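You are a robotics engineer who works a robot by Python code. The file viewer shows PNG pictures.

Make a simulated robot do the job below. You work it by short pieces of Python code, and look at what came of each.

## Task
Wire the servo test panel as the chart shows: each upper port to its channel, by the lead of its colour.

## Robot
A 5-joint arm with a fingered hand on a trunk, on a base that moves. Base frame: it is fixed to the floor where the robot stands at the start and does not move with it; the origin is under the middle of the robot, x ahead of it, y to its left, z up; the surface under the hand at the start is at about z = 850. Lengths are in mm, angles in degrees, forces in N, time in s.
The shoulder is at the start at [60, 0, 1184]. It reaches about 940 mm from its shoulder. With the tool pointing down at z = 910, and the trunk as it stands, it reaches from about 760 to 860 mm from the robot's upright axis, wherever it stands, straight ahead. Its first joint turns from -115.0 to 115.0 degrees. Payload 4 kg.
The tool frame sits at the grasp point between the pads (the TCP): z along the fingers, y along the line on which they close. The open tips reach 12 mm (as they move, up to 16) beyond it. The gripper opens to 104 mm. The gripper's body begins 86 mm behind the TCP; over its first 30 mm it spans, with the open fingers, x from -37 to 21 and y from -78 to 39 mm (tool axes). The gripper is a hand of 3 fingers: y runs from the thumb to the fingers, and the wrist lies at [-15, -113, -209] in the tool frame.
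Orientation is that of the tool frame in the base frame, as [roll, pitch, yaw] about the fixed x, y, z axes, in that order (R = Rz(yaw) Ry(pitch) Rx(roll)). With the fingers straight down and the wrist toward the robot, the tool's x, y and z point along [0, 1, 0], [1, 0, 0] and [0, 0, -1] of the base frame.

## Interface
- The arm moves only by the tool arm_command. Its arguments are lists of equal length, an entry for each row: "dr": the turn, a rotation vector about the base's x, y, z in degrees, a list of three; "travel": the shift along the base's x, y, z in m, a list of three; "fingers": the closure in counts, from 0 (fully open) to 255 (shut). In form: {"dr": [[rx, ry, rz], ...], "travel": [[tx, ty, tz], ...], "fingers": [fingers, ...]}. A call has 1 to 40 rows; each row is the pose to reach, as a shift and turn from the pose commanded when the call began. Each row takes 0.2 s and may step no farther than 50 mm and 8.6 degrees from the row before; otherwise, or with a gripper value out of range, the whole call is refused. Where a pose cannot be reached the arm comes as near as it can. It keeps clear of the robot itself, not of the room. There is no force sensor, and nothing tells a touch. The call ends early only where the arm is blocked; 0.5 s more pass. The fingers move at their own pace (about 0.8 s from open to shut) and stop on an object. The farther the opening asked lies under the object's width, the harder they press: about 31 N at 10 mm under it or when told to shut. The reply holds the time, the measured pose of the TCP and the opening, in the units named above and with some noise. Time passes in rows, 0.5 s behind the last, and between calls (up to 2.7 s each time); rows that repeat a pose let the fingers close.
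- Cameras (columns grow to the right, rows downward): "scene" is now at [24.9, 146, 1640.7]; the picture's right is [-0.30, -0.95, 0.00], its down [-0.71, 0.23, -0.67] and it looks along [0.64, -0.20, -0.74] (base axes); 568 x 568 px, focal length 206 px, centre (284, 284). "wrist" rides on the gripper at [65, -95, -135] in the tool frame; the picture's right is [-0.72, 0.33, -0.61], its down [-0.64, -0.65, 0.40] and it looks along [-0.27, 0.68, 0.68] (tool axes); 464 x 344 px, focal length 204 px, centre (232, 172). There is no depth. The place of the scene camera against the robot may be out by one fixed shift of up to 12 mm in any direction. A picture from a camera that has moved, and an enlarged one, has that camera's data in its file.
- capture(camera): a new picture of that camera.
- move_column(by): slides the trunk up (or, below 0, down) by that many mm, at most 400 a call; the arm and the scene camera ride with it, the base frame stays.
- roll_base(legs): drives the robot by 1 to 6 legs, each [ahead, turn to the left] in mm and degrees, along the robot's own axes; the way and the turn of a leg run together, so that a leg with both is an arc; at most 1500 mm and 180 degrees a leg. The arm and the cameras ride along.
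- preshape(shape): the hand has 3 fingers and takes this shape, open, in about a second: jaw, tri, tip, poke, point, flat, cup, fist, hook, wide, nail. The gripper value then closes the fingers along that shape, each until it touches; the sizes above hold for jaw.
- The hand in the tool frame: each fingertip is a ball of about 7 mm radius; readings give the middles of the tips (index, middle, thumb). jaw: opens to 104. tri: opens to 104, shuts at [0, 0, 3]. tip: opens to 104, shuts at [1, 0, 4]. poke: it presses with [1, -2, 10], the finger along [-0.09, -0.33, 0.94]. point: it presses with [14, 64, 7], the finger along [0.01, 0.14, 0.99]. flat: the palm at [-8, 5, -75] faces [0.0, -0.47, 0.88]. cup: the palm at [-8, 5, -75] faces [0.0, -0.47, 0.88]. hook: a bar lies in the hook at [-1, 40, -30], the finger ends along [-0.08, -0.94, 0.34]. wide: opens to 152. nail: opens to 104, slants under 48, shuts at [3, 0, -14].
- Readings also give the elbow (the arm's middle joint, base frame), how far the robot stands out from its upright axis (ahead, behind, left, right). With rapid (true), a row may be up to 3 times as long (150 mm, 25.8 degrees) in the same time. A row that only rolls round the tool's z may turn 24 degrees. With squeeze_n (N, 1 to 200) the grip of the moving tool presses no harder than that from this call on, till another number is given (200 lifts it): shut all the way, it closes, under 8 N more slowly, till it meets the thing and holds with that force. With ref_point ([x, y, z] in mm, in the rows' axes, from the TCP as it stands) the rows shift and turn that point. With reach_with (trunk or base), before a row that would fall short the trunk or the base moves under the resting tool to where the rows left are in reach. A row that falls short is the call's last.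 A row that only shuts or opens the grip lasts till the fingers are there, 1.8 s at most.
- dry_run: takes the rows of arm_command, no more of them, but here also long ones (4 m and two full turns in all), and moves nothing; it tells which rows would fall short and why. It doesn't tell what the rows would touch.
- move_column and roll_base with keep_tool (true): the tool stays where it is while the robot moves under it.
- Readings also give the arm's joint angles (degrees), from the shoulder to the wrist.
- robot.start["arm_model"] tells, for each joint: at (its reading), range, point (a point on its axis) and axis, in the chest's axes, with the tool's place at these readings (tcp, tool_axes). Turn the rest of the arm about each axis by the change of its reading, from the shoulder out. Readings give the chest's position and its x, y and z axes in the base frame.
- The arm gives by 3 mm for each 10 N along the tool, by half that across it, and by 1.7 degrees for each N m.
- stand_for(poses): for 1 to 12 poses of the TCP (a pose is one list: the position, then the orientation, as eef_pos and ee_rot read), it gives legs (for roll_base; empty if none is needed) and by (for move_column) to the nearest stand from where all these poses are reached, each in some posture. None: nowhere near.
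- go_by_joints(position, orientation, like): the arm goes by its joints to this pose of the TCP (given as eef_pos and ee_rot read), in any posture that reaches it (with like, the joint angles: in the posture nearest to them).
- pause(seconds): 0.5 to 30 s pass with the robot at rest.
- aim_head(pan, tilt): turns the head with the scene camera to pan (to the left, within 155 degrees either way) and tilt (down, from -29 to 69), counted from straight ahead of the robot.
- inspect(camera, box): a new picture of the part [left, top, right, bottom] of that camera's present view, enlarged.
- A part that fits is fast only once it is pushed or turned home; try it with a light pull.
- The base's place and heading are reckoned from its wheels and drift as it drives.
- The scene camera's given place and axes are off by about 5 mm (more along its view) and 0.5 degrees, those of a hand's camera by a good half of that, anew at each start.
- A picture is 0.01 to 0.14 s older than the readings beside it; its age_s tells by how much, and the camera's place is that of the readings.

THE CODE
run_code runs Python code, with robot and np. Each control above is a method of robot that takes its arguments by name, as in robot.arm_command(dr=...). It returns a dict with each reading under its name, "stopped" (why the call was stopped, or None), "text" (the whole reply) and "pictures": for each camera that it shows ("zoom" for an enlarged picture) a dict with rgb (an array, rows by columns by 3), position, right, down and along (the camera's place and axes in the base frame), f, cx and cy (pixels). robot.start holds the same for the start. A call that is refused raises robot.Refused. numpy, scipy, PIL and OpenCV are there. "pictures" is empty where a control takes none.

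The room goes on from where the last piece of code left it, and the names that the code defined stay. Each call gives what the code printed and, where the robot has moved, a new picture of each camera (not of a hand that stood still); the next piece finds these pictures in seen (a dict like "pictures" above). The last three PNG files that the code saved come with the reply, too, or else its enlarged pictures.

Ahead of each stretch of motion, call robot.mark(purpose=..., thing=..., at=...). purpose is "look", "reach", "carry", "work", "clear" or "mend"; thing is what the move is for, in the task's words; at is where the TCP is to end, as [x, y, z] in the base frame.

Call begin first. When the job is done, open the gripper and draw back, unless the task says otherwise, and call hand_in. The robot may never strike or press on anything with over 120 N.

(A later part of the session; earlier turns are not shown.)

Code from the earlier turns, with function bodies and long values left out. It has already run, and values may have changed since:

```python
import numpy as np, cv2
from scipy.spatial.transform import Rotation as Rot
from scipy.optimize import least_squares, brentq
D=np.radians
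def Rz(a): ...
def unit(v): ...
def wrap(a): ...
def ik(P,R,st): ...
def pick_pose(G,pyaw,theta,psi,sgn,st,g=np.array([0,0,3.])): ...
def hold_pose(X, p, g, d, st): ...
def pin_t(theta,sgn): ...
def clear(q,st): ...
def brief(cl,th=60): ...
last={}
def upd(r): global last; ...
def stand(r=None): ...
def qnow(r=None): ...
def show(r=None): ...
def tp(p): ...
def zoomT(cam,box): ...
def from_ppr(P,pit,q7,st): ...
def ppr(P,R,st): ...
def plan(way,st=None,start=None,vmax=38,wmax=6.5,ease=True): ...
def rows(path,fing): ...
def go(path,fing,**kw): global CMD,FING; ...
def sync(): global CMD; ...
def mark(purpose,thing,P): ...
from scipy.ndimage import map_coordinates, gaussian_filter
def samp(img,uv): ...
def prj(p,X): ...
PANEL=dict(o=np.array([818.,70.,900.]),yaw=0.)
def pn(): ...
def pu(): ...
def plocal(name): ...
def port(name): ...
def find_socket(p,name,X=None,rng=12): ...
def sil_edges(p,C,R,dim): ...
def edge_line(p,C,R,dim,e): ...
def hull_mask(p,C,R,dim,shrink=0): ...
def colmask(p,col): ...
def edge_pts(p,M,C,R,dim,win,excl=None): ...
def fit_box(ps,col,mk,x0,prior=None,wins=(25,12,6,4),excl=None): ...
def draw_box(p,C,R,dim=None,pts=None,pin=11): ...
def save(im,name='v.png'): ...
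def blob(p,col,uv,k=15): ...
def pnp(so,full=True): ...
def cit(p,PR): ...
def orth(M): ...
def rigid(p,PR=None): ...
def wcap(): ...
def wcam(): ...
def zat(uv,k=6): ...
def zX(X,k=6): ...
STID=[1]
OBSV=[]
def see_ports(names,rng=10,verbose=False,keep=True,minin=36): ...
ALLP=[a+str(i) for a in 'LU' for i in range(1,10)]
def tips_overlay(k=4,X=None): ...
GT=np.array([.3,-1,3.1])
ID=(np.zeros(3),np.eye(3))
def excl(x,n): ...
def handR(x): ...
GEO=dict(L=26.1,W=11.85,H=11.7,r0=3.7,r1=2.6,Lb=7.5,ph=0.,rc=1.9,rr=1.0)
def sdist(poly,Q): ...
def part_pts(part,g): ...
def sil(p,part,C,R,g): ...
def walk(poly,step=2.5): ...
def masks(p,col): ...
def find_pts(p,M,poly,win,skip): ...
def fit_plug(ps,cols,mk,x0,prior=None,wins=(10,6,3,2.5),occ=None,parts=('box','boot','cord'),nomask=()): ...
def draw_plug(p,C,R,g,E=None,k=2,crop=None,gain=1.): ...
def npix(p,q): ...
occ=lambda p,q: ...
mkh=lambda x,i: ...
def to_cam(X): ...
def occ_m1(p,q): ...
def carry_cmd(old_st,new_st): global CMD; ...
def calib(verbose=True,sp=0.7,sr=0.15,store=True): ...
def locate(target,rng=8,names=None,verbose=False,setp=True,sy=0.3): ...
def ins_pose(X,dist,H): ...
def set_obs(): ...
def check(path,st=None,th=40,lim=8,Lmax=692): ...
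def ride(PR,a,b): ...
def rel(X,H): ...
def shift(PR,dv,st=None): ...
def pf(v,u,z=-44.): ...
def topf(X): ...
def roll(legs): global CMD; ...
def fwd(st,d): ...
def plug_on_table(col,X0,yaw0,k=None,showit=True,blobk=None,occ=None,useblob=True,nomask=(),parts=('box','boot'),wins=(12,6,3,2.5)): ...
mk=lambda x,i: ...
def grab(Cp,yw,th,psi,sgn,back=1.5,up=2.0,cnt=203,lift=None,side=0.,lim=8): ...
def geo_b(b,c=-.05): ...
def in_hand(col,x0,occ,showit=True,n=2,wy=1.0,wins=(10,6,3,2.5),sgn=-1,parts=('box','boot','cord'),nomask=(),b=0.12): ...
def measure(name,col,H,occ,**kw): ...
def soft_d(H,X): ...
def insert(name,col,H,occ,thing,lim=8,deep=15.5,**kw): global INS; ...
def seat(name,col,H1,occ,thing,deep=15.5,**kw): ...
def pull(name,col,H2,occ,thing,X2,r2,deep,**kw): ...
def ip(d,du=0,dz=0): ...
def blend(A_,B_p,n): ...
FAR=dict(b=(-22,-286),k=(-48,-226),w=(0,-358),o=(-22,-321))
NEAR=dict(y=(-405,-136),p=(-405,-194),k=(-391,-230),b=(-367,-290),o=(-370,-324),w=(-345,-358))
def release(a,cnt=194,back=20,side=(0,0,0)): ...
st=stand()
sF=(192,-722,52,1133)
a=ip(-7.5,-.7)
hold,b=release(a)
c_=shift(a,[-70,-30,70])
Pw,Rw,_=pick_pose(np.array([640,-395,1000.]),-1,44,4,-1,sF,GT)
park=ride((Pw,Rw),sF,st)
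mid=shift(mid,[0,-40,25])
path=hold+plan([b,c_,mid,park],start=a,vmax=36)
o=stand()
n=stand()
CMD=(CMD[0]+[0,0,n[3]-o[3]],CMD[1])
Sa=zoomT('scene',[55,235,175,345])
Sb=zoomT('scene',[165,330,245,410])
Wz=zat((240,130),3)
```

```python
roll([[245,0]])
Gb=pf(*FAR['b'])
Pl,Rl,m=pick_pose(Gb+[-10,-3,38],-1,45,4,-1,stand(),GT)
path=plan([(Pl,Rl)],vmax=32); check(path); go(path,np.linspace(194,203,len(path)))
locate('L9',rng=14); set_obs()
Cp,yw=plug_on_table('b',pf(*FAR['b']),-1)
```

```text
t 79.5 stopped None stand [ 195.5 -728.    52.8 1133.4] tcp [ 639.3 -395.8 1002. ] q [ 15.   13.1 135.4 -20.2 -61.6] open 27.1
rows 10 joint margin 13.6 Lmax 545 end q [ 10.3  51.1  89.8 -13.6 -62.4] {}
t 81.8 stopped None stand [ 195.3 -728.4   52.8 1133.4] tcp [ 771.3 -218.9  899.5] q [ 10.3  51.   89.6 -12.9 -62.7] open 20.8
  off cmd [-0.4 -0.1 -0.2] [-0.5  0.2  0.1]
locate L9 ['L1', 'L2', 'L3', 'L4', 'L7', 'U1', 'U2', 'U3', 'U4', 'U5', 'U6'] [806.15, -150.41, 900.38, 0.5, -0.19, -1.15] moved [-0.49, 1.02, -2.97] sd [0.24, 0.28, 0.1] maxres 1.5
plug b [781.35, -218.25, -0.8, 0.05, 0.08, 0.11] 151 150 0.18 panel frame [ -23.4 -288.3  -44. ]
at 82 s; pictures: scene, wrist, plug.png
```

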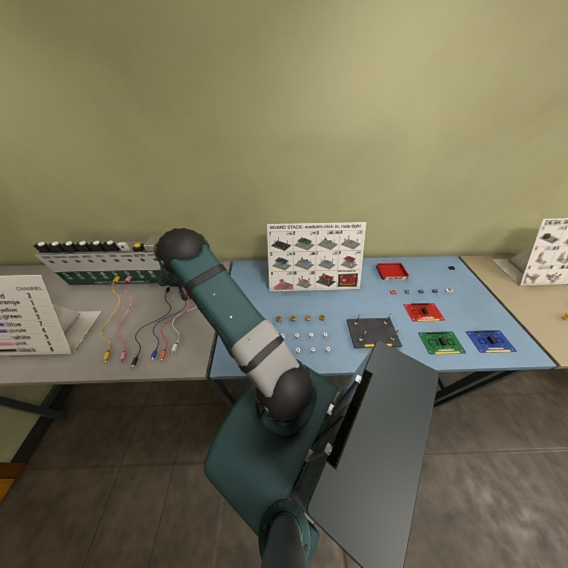

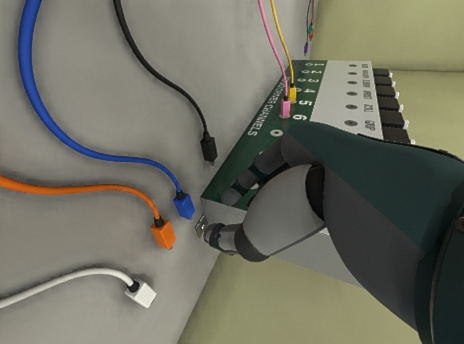

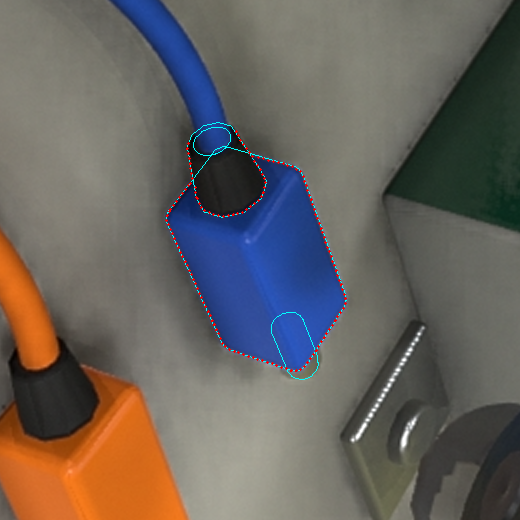

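```python
def grab(Cp,yw,th,psi,sgn,back=1.5,up=3.2,cnt=203,side=0.,lim=8,lift=(-4,0,28),thing=''):
    st=stand(); G=Cp+Rz(yw)@np.array([-back,side,up])
    Pg,Rg,m=pick_pose(G,yw,th,psi,sgn,st,GT); print('mis %.1f'%m)
    Pa,Ra,_=pick_pose(G+[0,0,16],yw,th,psi,sgn,st,GT)
    path=plan([(Pa,Ra),(Pg,Rg)],vmax=12); check(path,lim=lim); mark("reach",thing,Pg)
    go(path,cnt); print(last['fingertips']); save(tips_overlay(4),'tips.png')
    return (Pg,Rg)
def close_lift(thing,to,lift=(-4,0,28)):
    a=CMD; go([a],255); print(last['fingertips']); mark("carry",thing,to)
    go(plan([shift(a,lift)],vmax=14),255); print(last['fingertips'])
PRg=grab(Cp,yw,45,4,-1,side=1.8,thing="blue lead's plug")
close_lift("blue lead's plug to channel 7",port('L7'),(-12,4,32))
Hd=in_hand('b',[1.5,-.5,7,45,0,-2],occ_m1)
```

```text
mis -1.6
rows 6 joint margin 58.0 Lmax 558 end q [ 10.4  56.7  86.2 -15.6 -62.4] {'panel': (34, 'finger'), 'table': (23, 'finger')}
t 83.3 stopped None stand [ 196.1 -728.8   52.8 1133.9] tcp [ 777.7 -215.3  862.1] q [ 10.4  56.6  86.1 -15.1 -62.8] open 20.8
  off cmd [-0.2 -0.1  0.1] [-0.5  0.1  0.3]
[[-0.3, 18.0, 3.3], [-10.0, -4.2, -46.8], [-0.1, -19.5, 3.1]]
t 84.6 stopped None stand [ 196.2 -728.8   52.8 1133.9] tcp [ 777.5 -215.4  861.7] q [ 10.4  56.6  86.1 -15.1 -62.8] open 7.4
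  off cmd [-0.4 -0.2 -0.3] [-0.5  0.1  0.3]
[[0.9, 8.7, 4.1], [-9.4, -2.7, -51.9], [-0.1, -11.9, 2.5]]
t 85.9 stopped None stand [ 196.2 -728.8   52.8 1133.9] tcp [ 766.5 -211.6  895.4] q [  9.6  51.8  89.2 -13.4 -62.3] open 7.8
  off cmd [ 0.5 -0.4  1.4] [-0.2  0.3 -0. ]
[[0.9, 8.7, 4.1], [-8.8, -3.1, -57.8], [-0.1, -11.9, 2.5]]
hand [1.1, -1.16, 7.27, 44.13, 0.64, -2.48] 294 273 0.24 tip [-15.41, -0.9, 23.29] ym -1.3
at 86 s; pictures: scene, wrist, tips.png, hand.png
```

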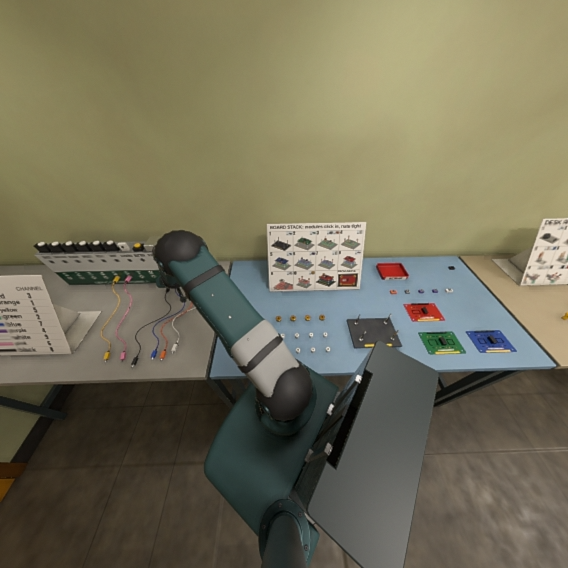

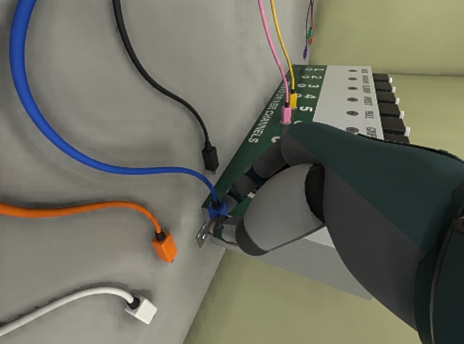

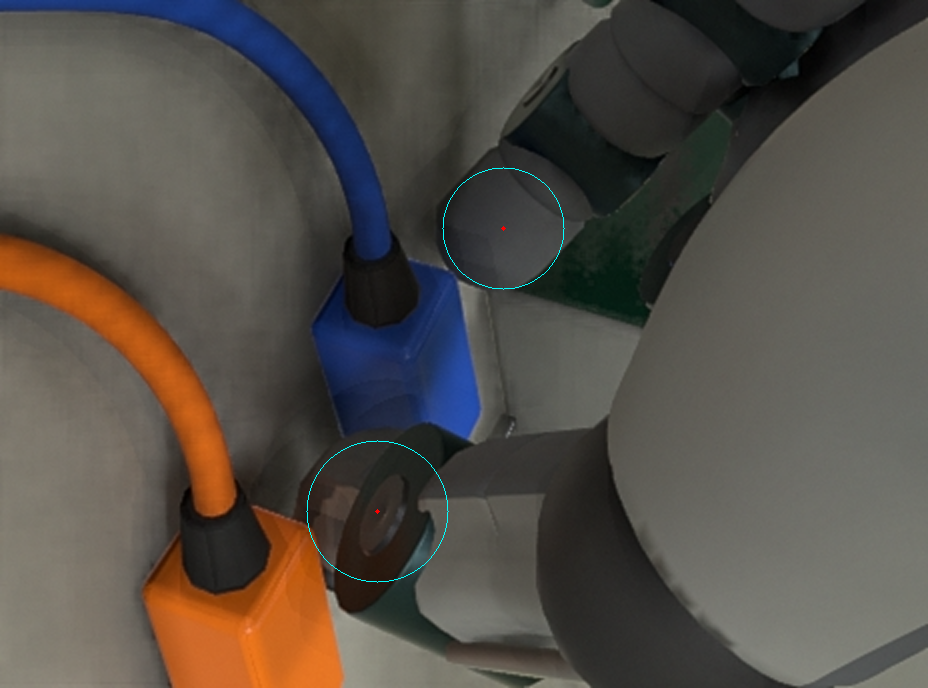

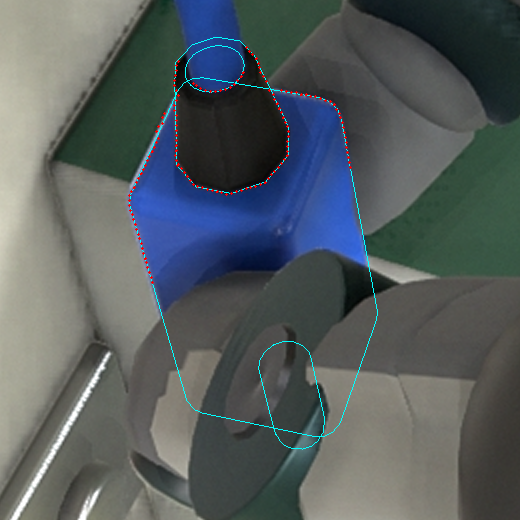

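```python
X7=port('L7')
w1=hold_pose(X7-pn()*28-pu()*90+[0,0,18],pn(),Hd['tip'],Hd['d'],stand())
path=plan([w1,ins_pose(X7,17,Hd),ins_pose(X7,7,Hd)],vmax=26); check(path); go(path,255)
X7=locate('L7'); Hd=in_hand('b',Hd['x'],occ_m1); rel(X7,Hd); print(last['fingertips'])
```

```text
rows 10 joint margin 54.9 Lmax 646 end q [  1.9  69.8  56.9 -12.9 -47.3] {}
t 88.4 stopped None stand [ 196.2 -728.7   52.8 1133.9] tcp [773.5 -41.3 908.2] q [  2.   69.5  56.8 -12.  -47.1] open 8.9
  off cmd [-0.6 -1.2  1.7] [-0.2  0.5 -0.2]
locate L7 ['L1', 'L2', 'L3', 'L4', 'L8', 'U1', 'U2', 'U3', 'U8'] [806.89, -40.46, 898.88, 0.36, -0.36, -0.82] moved [-1.45, -0.03, -1.49] sd [0.1, 0.04, 0.03] maxres 0.3
hand [2.69, -1.99, 6.03, 45.76, 3.99, -6.83] 306 250 0.33 tip [-13.32, -0.39, 22.47] ym -1.1
tip rel socket [-7.6, 0.84, 0.79] dir err [3.3, -0.7]
[[2.7, 9.2, 3.8], [-8.9, -2.3, -59.3], [-0.1, -11.9, 2.5]]
at 88 s; pictures: scene, wrist, hand.png
```

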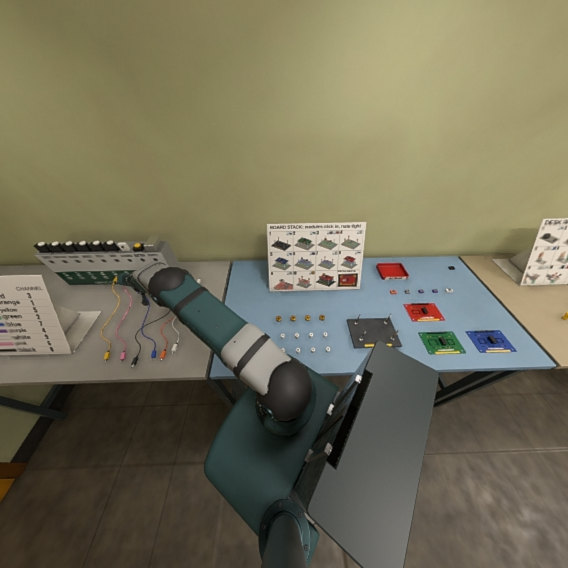

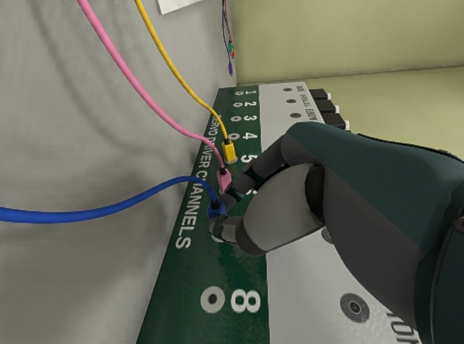

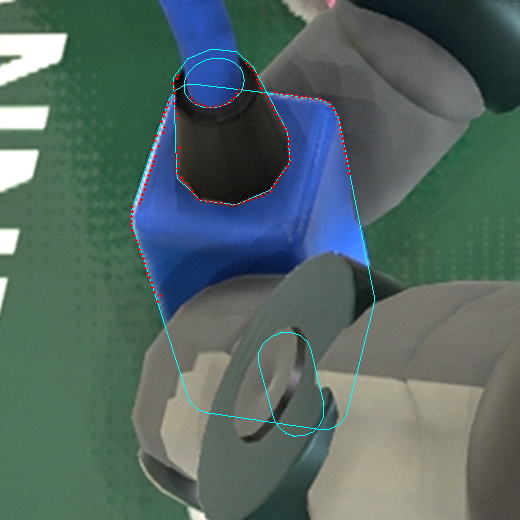

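```python
Hg=in_hand('b',Hd['x'],occ_m1,nomask=('box',),wins=(4,3,2.5)); rel(X7,Hg)
def hp(X,H,depth,du=0,dz=0,yaw=0,pit=0):
    p_=Rz(yaw)@unit(pn()+np.array([0,0,np.tan(D(pit))]))
    return hold_pose(X+pn()*depth+pu()*du+[0,0,dz],p_,H['tip'],H['d'],stand())
def start_pin(name,col,H,occ,thing,yaw=2.0,lim=8,Lmax=692,**kw):
    global INS
    X=port(name).copy(); INS=dict(X=X,H=H,name=name,col=col,occ=occ,thing=thing,kw=kw,lim=lim)
    mark("work",thing,hp(X,H,10)[0]); check([hp(X,H,d,yaw=yaw) for d in (-3,15)],lim=lim,Lmax=Lmax)
    a=hp(X,H,-2.5,yaw=yaw)
    go(blend(CMD,a,2)+[hp(X,H,d,yaw=yaw,du=u_) for d,u_ in ((-.5,0),(1.5,0),(4,-.2*yaw),(6.5,-.4*yaw))],255)
    return status()
def status():
    X1,H1,r1=measure(INS['name'],INS['col'],INS['H'],INS['occ'],**INS['kw']); d_=Rz(-PANEL['yaw'])@CMD[1]@H1['d']
    INS.update(H=H1,X1=X1,r=r1,lag=Rz(-PANEL['yaw'])@(X1-INS['X']),err=np.degrees(d_[1:])); print('  lag',INS['lag'],'tips',last['fingertips'][0],last['fingertips'][2]); return r1
Hm=dict(Hg,tip=(Hg['tip']+Hd['tip'])/2,d=unit(Hg['d']+Hd['d']))
start_pin('L7','b',Hm,occ_m1,"blue lead's plug into channel 7",yaw=2.5)
```

```text
hand [2.72, -1.94, 6.08, 45.93, 4.11, -6.58] 312 297 0.26 tip [-13.24, -0.3, 22.56] ym -1.1
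tip rel socket [-7.6, 0.96, 0.7] dir err [3.5, -0.9]
rows 2 joint margin 48.9 Lmax 659 end q [  3.1  73.   50.9 -10.5 -48. ] {'panel': (18, 'finger')}
t 90.1 stopped None stand [ 195.6 -728.8   52.8 1133.9] tcp [786.  -41.5 908.9] q [  2.7  71.2  54.5 -13.  -47.1] open 8.4
  off cmd [-2.1  0.4  3.5] [-0.3  0.1 -0. ]
locate L7 ['L2', 'L3', 'L4', 'L8', 'U2', 'U3', 'U8'] [809.35, -42.68, 897.74, 0.25, -0.03, -1.06] moved [2.46, -2.22, -1.14] sd [0.1, 0.03, 0.03] maxres 1.0
hand [3.71, -1.2, 5.33, 46.74, -4.07, 4.17] 318 249 0.31 tip [-12.02, -2.84, 22.03] ym -0.8
tip rel socket [2.71, -1.03, -0.07] dir err [-5.1, -3.1]
  lag [ 2.5 -2.2 -1.1] tips [2.7, 9.2, 3.8] [3.4, -11.4, 1.9]
at 90 s; pictures: scene, wrist, hand.png
```

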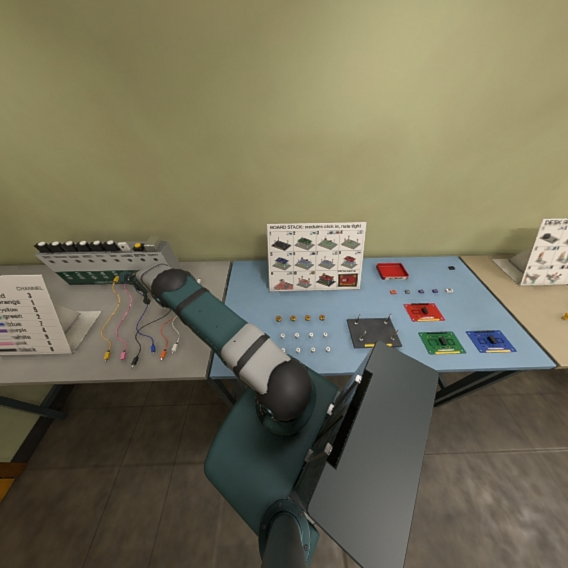

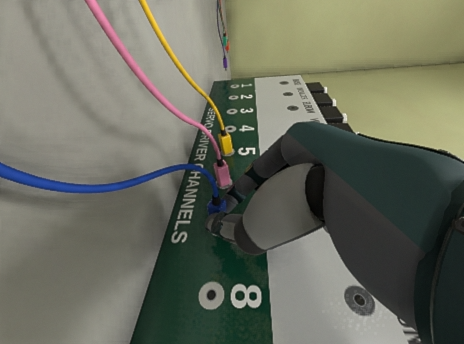

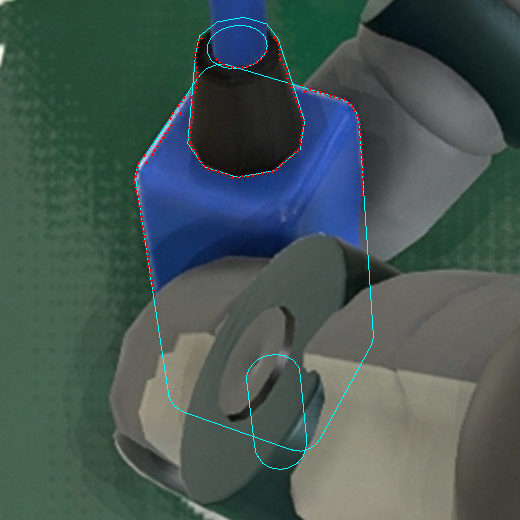

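```python
def push(depth=10.,extra=4.5,yaw=1.5,pit=0.,grow=1.25,Lmax=695):
    X,H,r_,lag=INS['X'],INS['H'],INS['r'],INS['lag']
    lu=np.clip(lag[1],-4,4); lz=np.clip(lag[2],-3,3); tu,tz=np.clip(r_[1:],-1.2,1.2)*.4
    d0=r_[0]+min(lag[0],3.); d1=depth+extra
    a=hp(X,H,d0,du=lu+tu,dz=lz+tz,yaw=yaw*.5,pit=pit); n=int(np.ceil(np.degrees(Rot.from_matrix(a[1]@CMD[1].T).magnitude())/4.5))
    ds=np.linspace(d0,d1,max(2,int(np.ceil((d1-d0)/2.8))+1))[1:]
    path=blend(CMD,a,max(1,n))+[hp(X,H,d,du=lu*(1+(grow-1)*(d-d0)/(d1-d0))+tu,dz=lz+tz,yaw=yaw,pit=pit) for d in ds]
    check(path,lim=INS['lim'],Lmax=Lmax); mark("work",INS['thing'],path[-1][0]); go(path,255); return status()
INS['kw']=dict(nomask=('box',),wins=(8,4,3,2.5))
push()
```

```text
rows 8 joint margin 37.5 Lmax 678 end q [  2.7  75.9  39.5   8.8 -61.6] {'panel': (22, 'thumb')}
t 92.4 stopped None stand [ 194.7 -729.1   52.8 1133.1] tcp [792.7 -41.  906.6] q [  2.5  75.3  40.    9.5 -61.7] open 7.1
  off cmd [-4.2  1.8  2.6] [-0.5  0.2  0.3]
locate L7 ['L8'] [807.91, -44.0, 898.53, 0.0, -0.0, -0.82] moved [1.02, -3.54, -0.36] sd [8.96, 2.92, 3.36] maxres 0.0
hand [3.84, -0.11, 5.53, 46.31, -5.03, 5.4] 332 300 0.29 tip [-11.98, -2.13, 22.1] ym -0.9
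tip rel socket [13.38, 1.1, -0.89] dir err [0.5, 0.5]
  lag [ 1.1 -3.5 -0.4] tips [0.2, 8.9, 3.7] [3.4, -11.4, 1.9]
at 92 s; pictures: scene, wrist, hand.png
```

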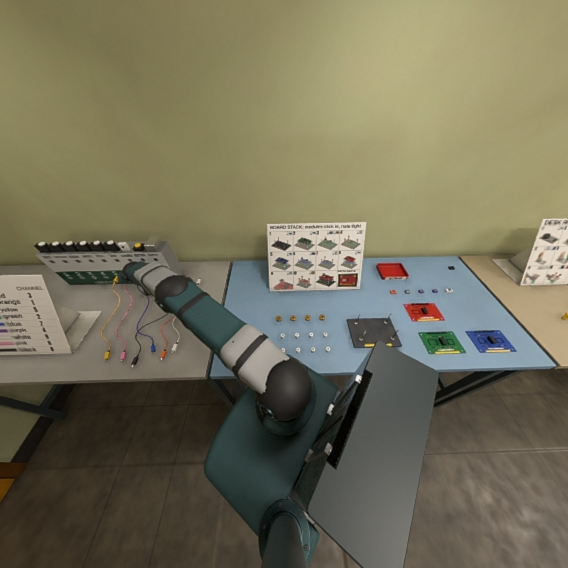

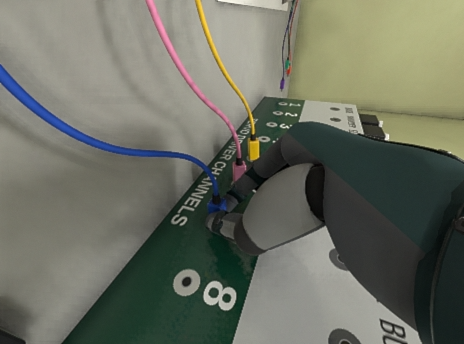

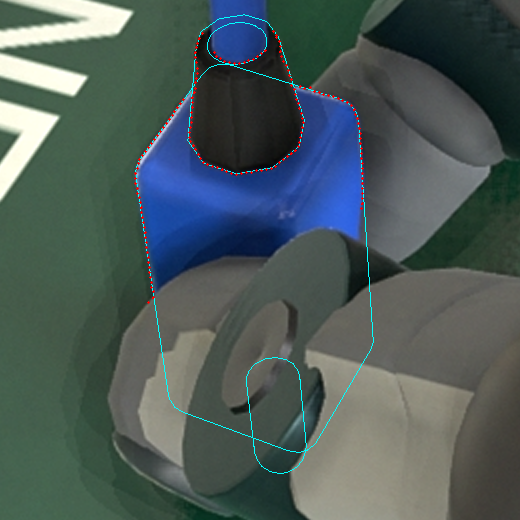

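```python
rr=[(n[0],s['r']*1.0) for sid,PR,so_ in OBSV[-14:-3] for n,s in so_.items() if s['inl']>55 and abs(s['r']-9.1)<.2]
print({k:np.round(np.percentile([r for n,r in rr if n==k],[10,50,90]),2).tolist() for k in 'LU'})
def see_ports(names,rng=10,verbose=False,keep=True,minin=30):
    W=wcam(); out={}
    for nm in names:
        d=(port(nm)-W['position'])@W['along']
        if d<30: continue
        uv=prj(W,port(nm))
        if not(-2<uv[0]<466 and -2<uv[1]<346): continue
        if cv2.pointPolygonTest(HANDPOLY,tuple(map(float,uv)),True)>4: continue
        p=zat(uv,float(np.clip(d/(30+rng*1.6),2,6))); s=find_socket(p,nm,rng=rng); s['p']={k_:v for k_,v in p.items() if k_!='rgb'}
        good=abs(s['r']-9.1)<.7 and ((s['inl']>=36 and s['score']>.55) or (s['inl']>=minin and s['score']>.7))
        if verbose: print(nm,uv,s['X'].round(2).tolist(),'r %.2f sc %.2f inl %d'%(s['r'],s['score'],s['inl']),good)
        if good: out[nm]=s
    if keep and out: OBSV.append((STID[0],CMD,out))
    return out
HANDPOLY=np.array([(288,128),(330,124),(464,152),(464,344),(420,344),(372,292),(325,228),(262,254),(240,238),(250,195),(282,165)],np.float32)
def locate(target,rng=8,names=None,verbose=False,setp=True,sy=0.3):
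    so=see_ports(names or ALLP,rng=rng,verbose=verbose); Lt=plocal(target); n0=pn(); P00=port(target)
    def res(x):
        Rp=Rz(x[5])@Rot.from_rotvec([x[3],x[4],0],degrees=True).as_matrix(); o=[]; o2=[]
        for nm,s in so.items():
            X=x[:3]+Rp@(plocal(nm)-Lt); c=s['p']['position']; o+=list((prj(s['p'],X)-s['uv'])*1224/s['p']['f']/(.4 if s['inl']>50 else .8))
            if s['inl']>50: o2.append((s['r']*np.linalg.norm(X-c)/np.linalg.norm(s['X']-c)-9.09)/.05)
        return np.r_[o,o2,x[3:5]/.25,(x[5]-PANEL['yaw'])/sy,(x[:3]-P00)/10]
    s=least_squares(res,[*P00,0,0,PANEL['yaw']],loss='soft_l1',f_scale=2); x=s.x; sd=np.sqrt(np.diag(np.linalg.inv(s.jac.T@s.jac)))
    print('locate',target,''.join(so),x.round(2).tolist(),'moved',(x[:3]-P00).round(2).tolist(),'sd',sd[:3].round(2).tolist(),'res %.1f'%(abs(s.fun[:2*len(so)]).max()*.4 if so else -1))
    if setp and len(so)>=2:
        if len(so)>=4: PANEL['yaw']=x[5]
        PANEL['o']=x[:3]-Rz(PANEL['yaw'])@Lt
    return x[:3]
locate('L7',verbose=True,setp=False)
status()
```

```text
{'L': [9.01, 9.08, 9.15], 'U': [8.96, 9.02, 9.1]}
L1 [282.8  99.7] [811.59, 288.97, 906.0] r 8.65 sc 0.18 inl 9 False
L2 [278.  108.9] [810.94, 243.48, 908.43] r 8.05 sc 0.09 inl 11 False
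L3 [272.  120.2] [810.1, 184.45, 894.77] r 8.49 sc 0.21 inl 14 False
L4 [264.4 134.6] [809.17, 119.57, 908.31] r 8.23 sc 0.14 inl 12 False
L5 [254.5 153.5] [808.36, 62.98, 897.76] r 8.41 sc 0.43 inl 15 False
L6 [240.8 179.3] [807.7, 16.29, 898.13] r 8.25 sc 0.29 inl 12 False
L7 [221.  216.9] [806.74, -50.64, 906.3] r 7.92 sc 0.44 inl 19 False
L8 [189.6 276.4] [806.05, -99.35, 898.94] r 8.71 sc 0.93 inl 63 True
U1 [334.9 104.7] [811.58, 288.65, 988.97] r 8.79 sc 0.18 inl 16 False
U2 [335.7 115.2] [810.89, 240.31, 989.13] r 8.11 sc 0.38 inl 18 False
U3 [336.6 128.4] [809.52, 143.94, 965.96] r 8.33 sc 0.29 inl 20 False
U7 [345.6 252.3] [806.8, -46.94, 995.94] r 8.55 sc 0.46 inl 35 False
U8 [351.9 340.4] [806.04, -100.41, 995.92] r 8.96 sc 0.71 inl 34 True
locate L7 L8U8 [811.21, -42.94, 897.89, 0.6, 0.04, -0.81] moved [4.32, -2.48, -1.0] sd [0.37, 0.08, 0.05] res 0.1
locate L7 L8U8 [811.2, -42.95, 897.87, 0.6, 0.04, -0.81] moved [4.31, -2.49, -1.02] sd [0.37, 0.08, 0.05] res 0.1
hand [3.79, -0.01, 5.62, 46.3, -4.92, 5.63] 332 303 0.28 tip [-12.04, -1.98, 22.19] ym -0.9
tip rel socket [10.21, 0.15, -0.26] dir err [0.7, 0.5]
  lag [ 4.3 -2.4 -1. ] tips [0.2, 8.9, 3.7] [3.4, -11.4, 1.9]
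at 92 s; pictures: hand.png
```

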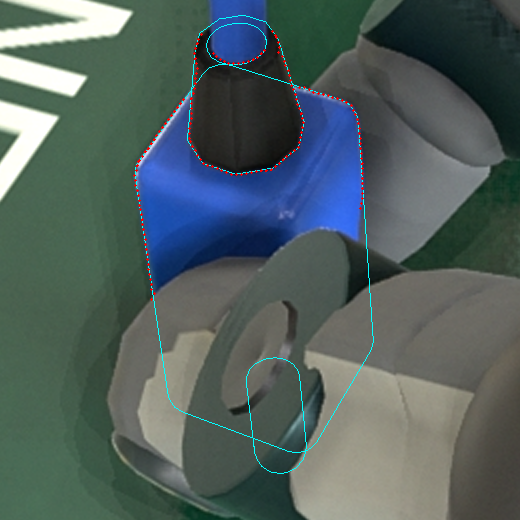

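```python
def pull():
    X,H,r0,lag=INS['X'],INS['H'],INS['r'].copy(),INS['lag'].copy(); d=min(r0[0],10.3)
    cur=CMD[1].T@pn(); Hs=dict(H,d=cur); INS['Hs']=Hs
    path=[hp(X,Hs,d+k,du=lag[1]*w,dz=lag[2]*w) for k,w in ((1.5,.7),(-2,.35),(-4.6,.1))]; INS['neutral']=hp(X,Hs,d-2,du=lag[1]*.2,dz=lag[2]*.3)
    mark("work","light pull on "+INS['thing'].split(' into')[0],path[-1][0]); go(path,255); r1=status()
    ok=r1[0]>r0[0]-.9 and r1[0]>8.3; print('HOLDS' if ok else 'SLIPPED?'); return ok
def letgo(way,cnt=194,back=22,vmax=30,end=None,lim=8,side=(0,0,0)):
    a=INS['neutral']; b=shift(a,-a[1][:,2]*back+np.array(side)); tail=plan([b]+way,start=a,vmax=vmax); path=[a,a]+tail; check(path,lim=lim,Lmax=697)
    mark("clear",INS['thing'].split(' into')[0],path[-1][0])
    f=np.full(len(path),float(cnt))
    if end: f[-3:]=end
    go(path,f)
if pull():
    Gk=pf(*FAR['k']); Pl,Rl,m=pick_pose(Gk+[-10,-3,38],-1,43,4,-1,stand(),GT)
    w1=shift(INS['neutral'],[-42,-45,38])
    letgo([w1,(Pl,Rl)],end=202)
    locate('L9'); set_obs(); p=zX(pf(*FAR['k']),4); save(np.clip(cv2.resize(p['rgb'],None,fx=2,fy=2,interpolation=cv2.INTER_CUBIC)*1.5,0,255),'k.png')
```

```text
t 93.5 stopped None stand [ 195.7 -727.1   52.7 1133.5] tcp [790.1 -41.4 905.7] q [  2.2  73.9  43.3   6.6 -60.8] open 6.8
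  off cmd [ 2.1 -0.6  0.5] [-0.5  0.2 -0. ]
locate L7 L1L2L3L4L8U1U2U8 [805.16, -40.34, 899.73, 0.38, -0.14, -0.91] moved [-1.73, 0.12, 0.84] sd [0.11, 0.06, 0.04] res 1.1
hand [1.89, -1.02, 6.19, 46.14, -2.48, -1.52] 318 302 0.23 tip [-14.03, -2.02, 22.76] ym -0.5
tip rel socket [9.11, -0.19, 0.11] dir err [3.1, 0.6]
  lag [-1.7  0.1  0.8] tips [0.2, 8.9, 3.7] [-0.5, -10.5, 1.6]
SLIPPED?
at 93 s; pictures: scene, wrist, hand.png
```

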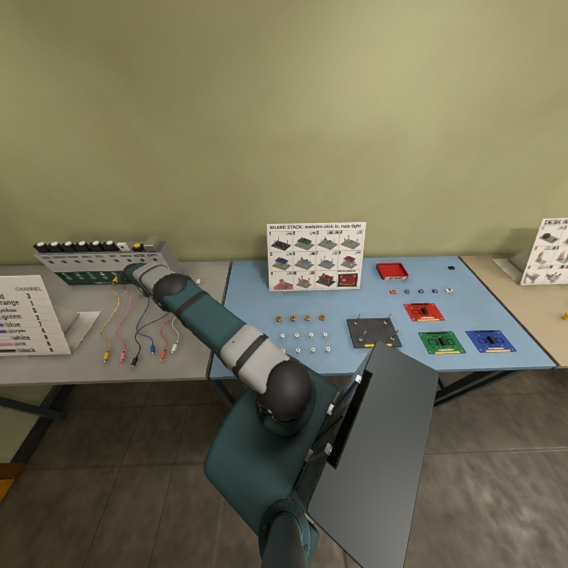

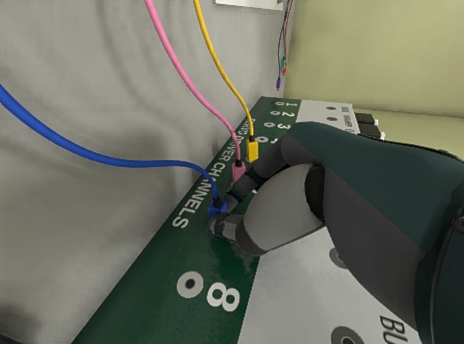

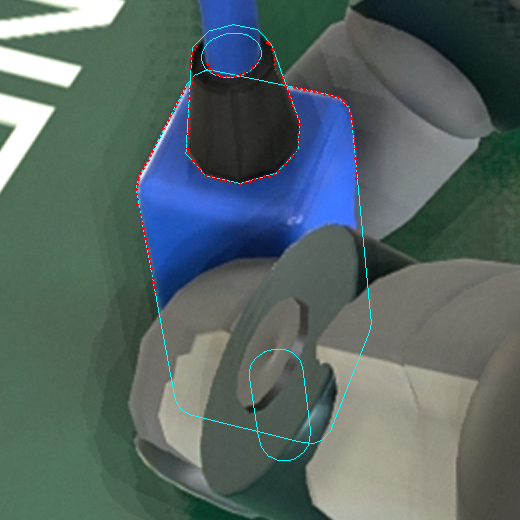

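```python
X,Hs=INS['X'],INS['Hs']; mark("work",INS['thing'],hp(X,Hs,10)[0])
go([hp(X,Hs,9,du=-.8),hp(X,Hs,12,du=-1.8,dz=-.7),hp(X,Hs,14.5,du=-2.5,dz=-1)],255); status()
Gk=pf(*FAR['k']); Pl,Rl,m=pick_pose(Gk+[-10,-3,38],-1,43,4,-1,stand(),GT)
letgo([shift(INS['neutral'],[-42,-45,38]),(Pl,Rl)],end=202)
locate('L9'); set_obs()
def seatcheck(name,col,roll=None,showit=False,nomask=(),occ=None,k=6,x0=None):
    X=port(name); p=zX(X-pn()*13,k); best=None
    def mk(x,i):
        R=Rz(PANEL['yaw'])@Rot.from_euler('ZYX',x[3:6],degrees=True).as_matrix()
        return X+Rz(PANEL['yaw'])@np.array([x[0],x[1],x[2]])-R[:,0]*13,R,GEO
    for r0 in ([roll] if roll is not None else (-30,0,30)):
        x,inf=fit_plug([p],col,mk,[-.5,0,0,0,-2,r0],prior=lambda x:[x[1]*8,x[2]*8,x[3]*.3,x[4]*.3],nomask=nomask,occ=occ,wins=(8,5,3,2.5))
        if best is None or inf['inl']>best[1]['inl']: best=(x,inf)
    x,inf=best; print('seat',name,col,'gap %.2f'%-x[0],x[1:].round(1).tolist(),inf['n'],inf['inl'])
    return draw_plug(p,*mk(x,0),inf['E'][0],k=2,crop=170,gain=1.3)
save(np.hstack([seatcheck('L5','y'),seatcheck('L6','p'),seatcheck('L7','b')]),'seat.png')
p=zX(pf(*FAR['k']),4); save(np.clip(cv2.resize(p['rgb'],None,fx=2,fy=2,interpolation=cv2.INTER_CUBIC)*1.5,0,255),'k.png')
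```

```text
t 94.5 stopped None stand [ 194.2 -728.3   52.9 1134.2] tcp [790.8 -42.2 906.5] q [  2.6  75.2  40.3   9.6 -61.6] open 7.7
  off cmd [-6.   0.8  2.2] [-0.5  0.3  0.3]
locate L7 L8U8 [811.99, -42.49, 898.44, 0.37, 0.01, -0.81] moved [5.1, -2.03, -0.44] sd [0.37, 0.08, 0.05] res 0.1
hand [2.98, -0.64, 5.32, 46.97, -1.79, -0.74] 334 305 0.18 tip [-12.71, -1.36, 22.12] ym -0.7
tip rel socket [9.71, 0.14, -0.04] dir err [3.8, -0.3]
  lag [ 5.1 -2.  -0.4] tips [0.2, 8.9, 3.7] [1.1, -10.8, 1.7]
rows 10 joint margin 40.0 Lmax 675 end q [  5.6  54.8  82.   -8.2 -60.6] {'panel': (28, 'thumb')}
t 97.0 stopped None stand [ 196.4 -728.1   52.8 1132.7] tcp [ 746.5 -159.4  896.1] q [  5.5  54.4  82.4  -8.  -60.6] open 22.9
  off cmd [ 1.2 -1.7  0.8] [-0.2  0.1  0. ]
locate L9 L1L2L3U1U2U3U4U9 [804.72, -150.32, 899.17, 0.1, -0.07, -0.94] moved [-0.6, 0.13, 0.29] sd [0.51, 0.24, 0.12] res 0.1
seat L5 y gap 0.93 [-0.0, -0.0, 1.9, -2.9, -29.0] 78 75
seat L6 p gap 1.28 [0.0, 0.0, 0.7, -0.7, -31.2] 29 29
Traceback (most recent call last):
  File "code63", line 17, in <module>
    save(np.hstack([seatcheck('L5','y'),seatcheck('L6','p'),seatcheck('L7','b')]),'seat.png')
                                                            ~~~~~~~~~^^^^^^^^^^
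  File "code63", line 13, in seatcheck
    x,inf=fit_plug([p],col,mk,[-.5,0,0,0,-2,r0],prior=lambda x:[x[1]*8,x[2]*8,x[3]*.3,x[4]*.3],nomask=nomask,occ=occ,wins=(8,5,3,2.5))
          ~~~~~~~~^^^^^^^^^^^^^^^^^^^^^^^^^^^^^^^^^^^^^^^^^^^^^^^^^^^^^^^^^^^^^^^^^^^^^^^^^^^^^^^^^^^^^^^^^^^^^^^^^^^^^^^^^^^^^^^^^^^^
ValueError: need at least one array to concatenate
at 97 s; pictures: scene, wrist, hand.png
```

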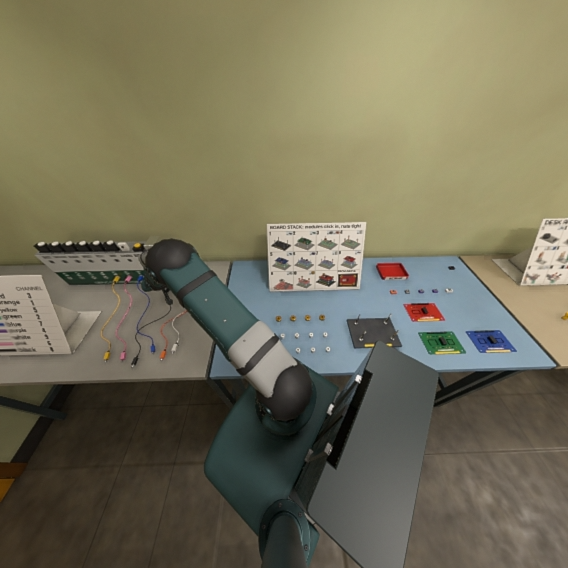

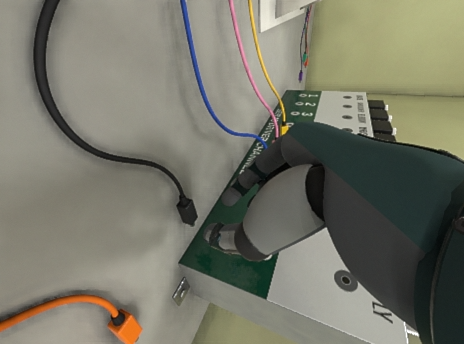

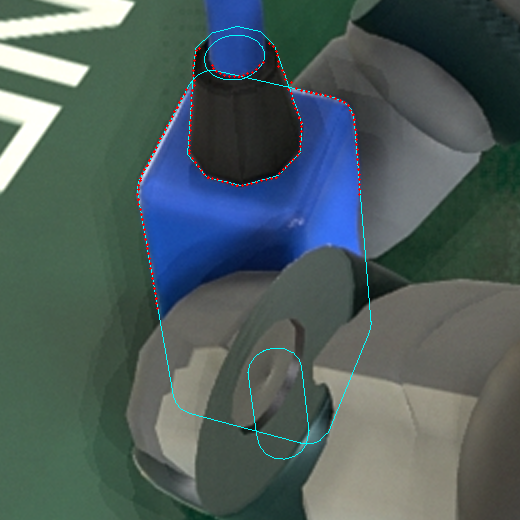

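```python
Cp,yw=plug_on_table('k',pf(*FAR['k']),-1,useblob=False,wins=(25,12,6,3,2.5),parts=('box',))
p=zX(Cp,6); save(np.clip(cv2.resize(p['rgb'],None,fx=2,fy=2,interpolation=cv2.INTER_CUBIC)*2.2,0,255),'k.png')
```

```text
plug k [757.63, -159.0, -0.64, 0.19, -0.0, -0.03] 58 58 0.08 panel frame [ -46.9 -229.5  -43.8]
at 97 s; pictures: plug.png, k.png
```

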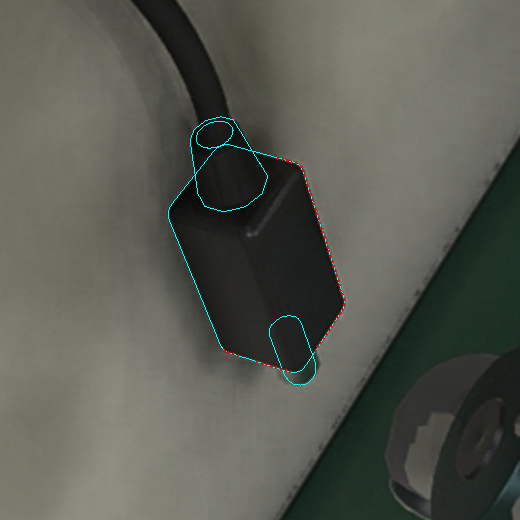

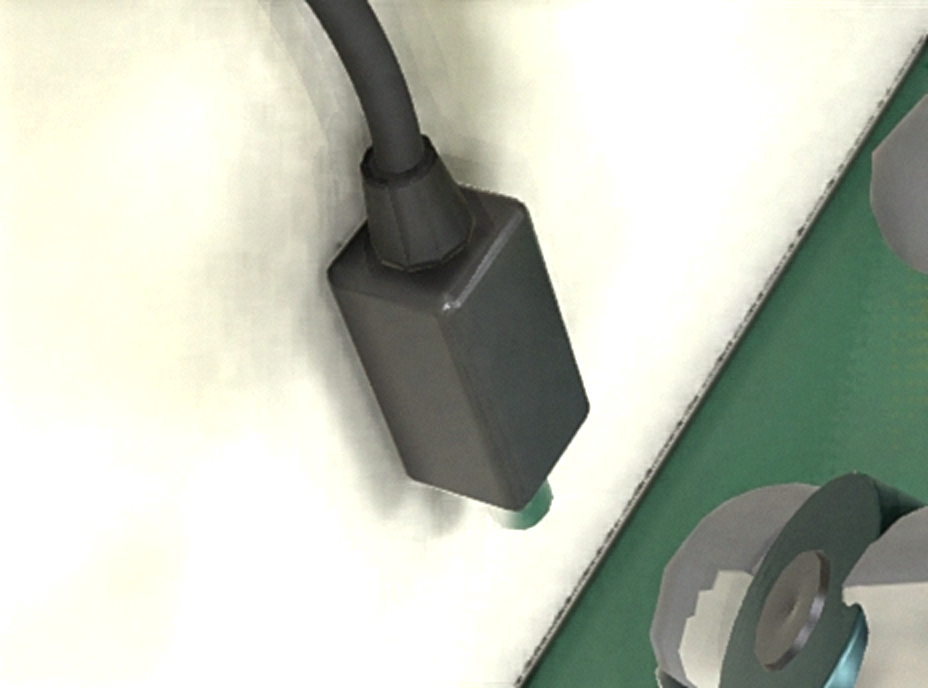

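```python
PRg=grab(Cp,yw,43,4,-1,cnt=202,thing="black lead's plug")
close_lift("black lead's plug to channel 8",port('L8'),(-2,6,34))
def zavg(X,k=6,n=4,gamma=None):
    ps=[zX(X,k) for _ in range(n)]; p=dict(ps[0]); a=np.mean([q['rgb'].astype(float) for q in ps],0)
    if gamma: a=np.clip(255*(a/110)**gamma,0,255)
    p['rgb']=np.round(a).astype(np.uint8); return p
def in_hand(col,x0,occ,showit=True,n=2,wy=1.0,wins=(10,6,3,2.5),sgn=-1,parts=('box','boot','cord'),nomask=(),b=0.12,gamma=None):
    ps=[rigid(zavg(CMD[0]+CMD[1]@np.array(x0[:3]),6,n,gamma),ID)]; g=geo_b(b,-.05 if b else 0)
    def hR(x):
        p=pin_t(x[0],sgn); y=np.array([0,1.,0]); return np.array([p,y,np.cross(p,y)]).T@Rz(x[1])@Rot.from_euler('x',x[2],degrees=True).as_matrix()
    mkh=lambda x,i:(x[:3],hR(x[3:6]),g); ym=(last['fingertips'][0][1]+last['fingertips'][2][1])/2+.3
    xh,inf=fit_plug(ps,col,mkh,x0,prior=lambda x:[(x[1]-ym)*wy],occ=occ,wins=wins,parts=parts,nomask=nomask); C_,R_,_=mkh(xh,0); tip=C_+R_[:,0]*23
    print('hand',xh.round(2).tolist(),inf['n'],inf['inl'],inf['med'],'tip',tip.round(2).tolist(),'ym %.1f'%ym)
    if showit:
        im=draw_plug(ps[0],C_,R_,g,inf['E'][0],k=2,crop=260,gain=1. if gamma else 1.3)
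        if gamma:
            raw=cv2.resize(ps[0]['rgb'],None,fx=2,fy=2,interpolation=cv2.INTER_CUBIC); c=(prj(ps[0],C_)*2).astype(int); l=int(np.clip(c[0]-260,0,928-520)); t=int(np.clip(c[1]-260,0,688-520)); im=np.hstack([im,raw[t:t+520,l:l+520]])
        save(im,'hand.png')
    return dict(x=xh,C=C_,R=R_,tip=tip,d=R_[:,0],ym=ym,Cc=to_cam(C_),pic=ps[0])
KW=dict(nomask=('box','boot','cord'),wins=(8,5,3,2.5),b=0.05,gamma=.8,n=4,wy=2)
Hd=in_hand('k',[1.1,-1,7.2,42.5,.6,-2.4],occ_m1,**KW)
```

```text
mis 1.7
rows 6 joint margin 65.0 Lmax 582 end q [  5.9  59.4  79.4 -10.1 -60.6] {'table': (23, 'finger')}
t 98.5 stopped None stand [ 196.2 -728.4   52.8 1132.7] tcp [ 753.7 -157.4  862.3] q [  5.9  59.4  79.1  -9.6 -60.8] open 22.9
  off cmd [-0.5  0.5  1.3] [-0.2 -0.   0.1]
[[0.4, 17.9, 4.4], [-7.8, -3.4, -48.6], [0.6, -19.2, 3.5]]
t 99.6 stopped None stand [ 196.4 -728.2   52.8 1132.7] tcp [ 753.7 -157.2  862.3] q [  5.9  59.3  79.1  -9.6 -60.8] open 9.0
  off cmd [-0.5  0.7  1.3] [-0.2 -0.   0.1]
[[0.6, 10.9, 4.1], [-7.9, -4.2, -48.6], [-0.1, -9.4, 1.8]]
t 101.1 stopped None stand [ 196.4 -728.2   52.8 1132.7] tcp [ 751.3 -151.9  895.4] q [  5.5  55.7  79.7  -6.5 -60.6] open 9.8
  off cmd [-0.9 -0.   0.4] [-0.1  0.2 -0.1]
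[[0.6, 10.9, 4.1], [-8.6, -2.1, -59.0], [-0.1, -9.4, 1.8]]
hand [-1.54, 1.13, 10.56, 37.47, -5.61, -6.87] 88 56 0.64 tip [-19.71, -1.12, 24.48] ym 1.1
at 101 s; pictures: scene, wrist, tips.png, hand.png
```

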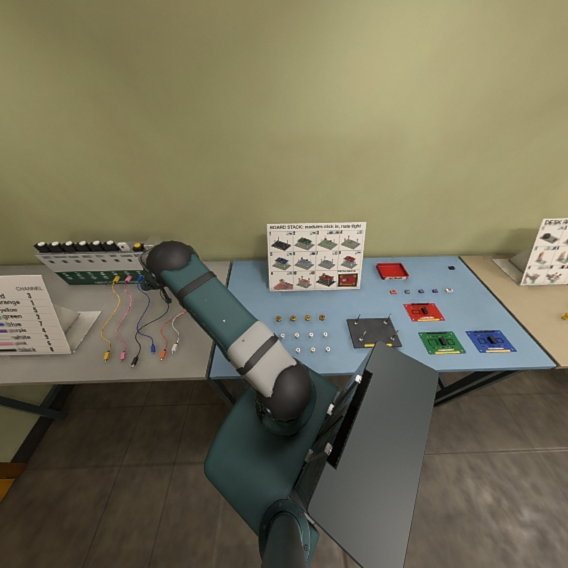

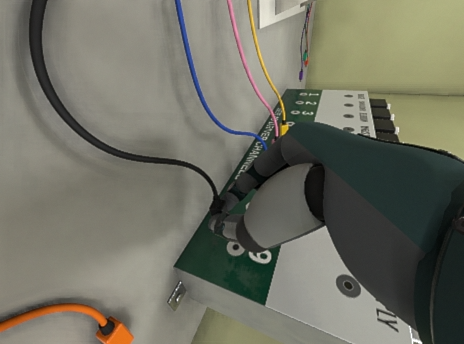

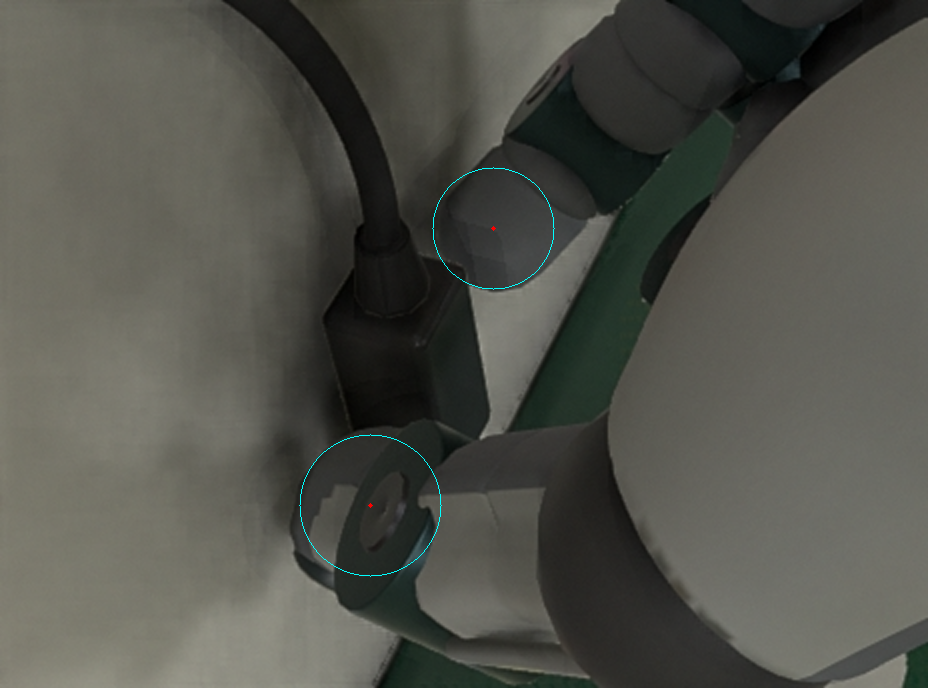

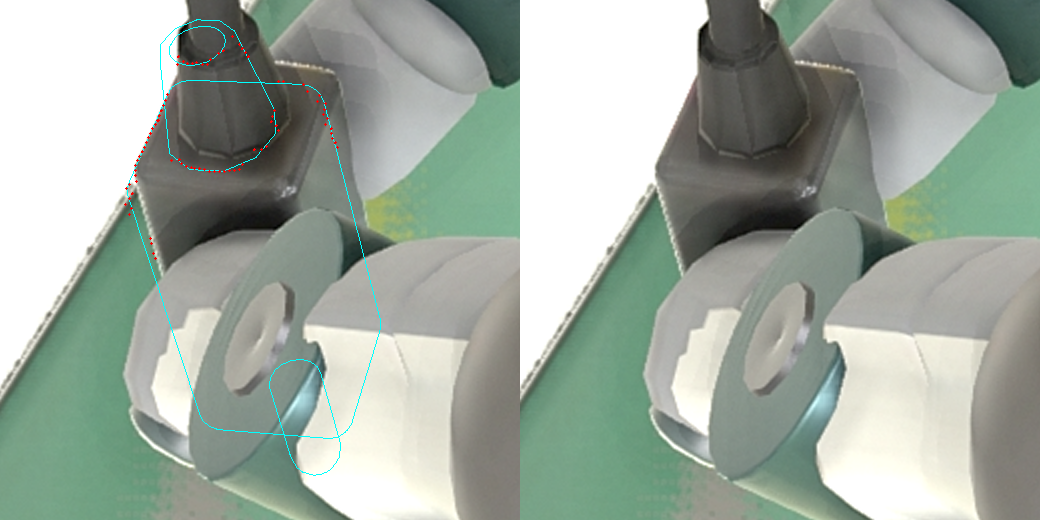

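```python
def coarse(p,mkh,x0,occ,span=16,parts=('box','boot')):
    """shift the start pose in the picture to where the model's outline meets the most edge"""
    g_=gaussian_filter(p['rgb'].astype(float),(1.2,1.2,0)); gy,gx=np.gradient(np.log(g_+25),axis=(0,1)); C,R,g=mkh(np.array(x0,float),0)
    sb=sil(p,'boot',C,R,g); Q,N=[],[]
    for k in parts:
        q,n=walk(sil(p,k,C,R,g),2.); ok=np.array([not(occ and occ(p,a)) for a in q])
        if k=='box': ok&=sdist(sb,q)>2
        Q.append(q[ok]); N.append(n[ok])
    Q=np.concatenate(Q); N=np.concatenate(N); best=(-1,)
    for dx in range(-span,span+1):
        for dy in range(-span,span+1):
            I=np.clip(np.round(Q+[dx,dy]-.5).astype(int),0,[463,343]); s=np.minimum(np.linalg.norm(gx[I[:,1],I[:,0]]*N[:,:1]+gy[I[:,1],I[:,0]]*N[:,1:],axis=1),.12).mean()
            if s>best[0]: best=(s,dx,dy)
    d=(C-p['position'])@p['along']; x=np.array(x0,float); x[:3]+=(p['right']*best[1]+p['down']*best[2])*d/p['f']; return x
def in_hand(col,x0,occ,showit=True,n=2,wy=1.0,wins=(8,5,3,2.5),sgn=-1,parts=('box','boot','cord'),nomask=(),b=0.12,gamma=None,search=True):
    ps=[rigid(zavg(CMD[0]+CMD[1]@np.array(x0[:3]),6,n,gamma),ID)]; g=geo_b(b,-.05 if b else 0)
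    def hR(x):
        p=pin_t(x[0],sgn); y=np.array([0,1.,0]); return np.array([p,y,np.cross(p,y)]).T@Rz(x[1])@Rot.from_euler('x',x[2],degrees=True).as_matrix()
    mkh=lambda x,i:(x[:3],hR(x[3:6]),g); ym=(last['fingertips'][0][1]+last['fingertips'][2][1])/2+.3
    xh=coarse(ps[0],mkh,x0,occ) if search else x0
    for rep in range(2 if nomask else 1):
        xh,inf=fit_plug(ps,col,mkh,xh,prior=lambda x:[(x[1]-ym)*wy],occ=occ,wins=wins[rep:],parts=parts,nomask=nomask)
    C_,R_,_=mkh(xh,0); tip=C_+R_[:,0]*23
    print('hand',xh.round(2).tolist(),inf['n'],inf['inl'],inf['med'],'tip',tip.round(2).tolist(),'ym %.1f'%ym)
    if showit: save(draw_plug(ps[0],C_,R_,g,inf['E'][0],k=2,crop=260,gain=1. if gamma else 1.3),'hand.png')
    return dict(x=xh,C=C_,R=R_,tip=tip,d=R_[:,0],ym=ym,Cc=to_cam(C_),pic=ps[0])
Hd=in_hand('k',[1.1,1,7.2,42.5,.6,-2.4],occ_m1,**KW)
```

```text
hand [-0.26, 1.46, 8.43, 40.87, -3.44, -2.95] 140 112 0.54 tip [-17.62, 0.08, 23.45] ym 1.1
at 101 s; pictures: hand.png
```

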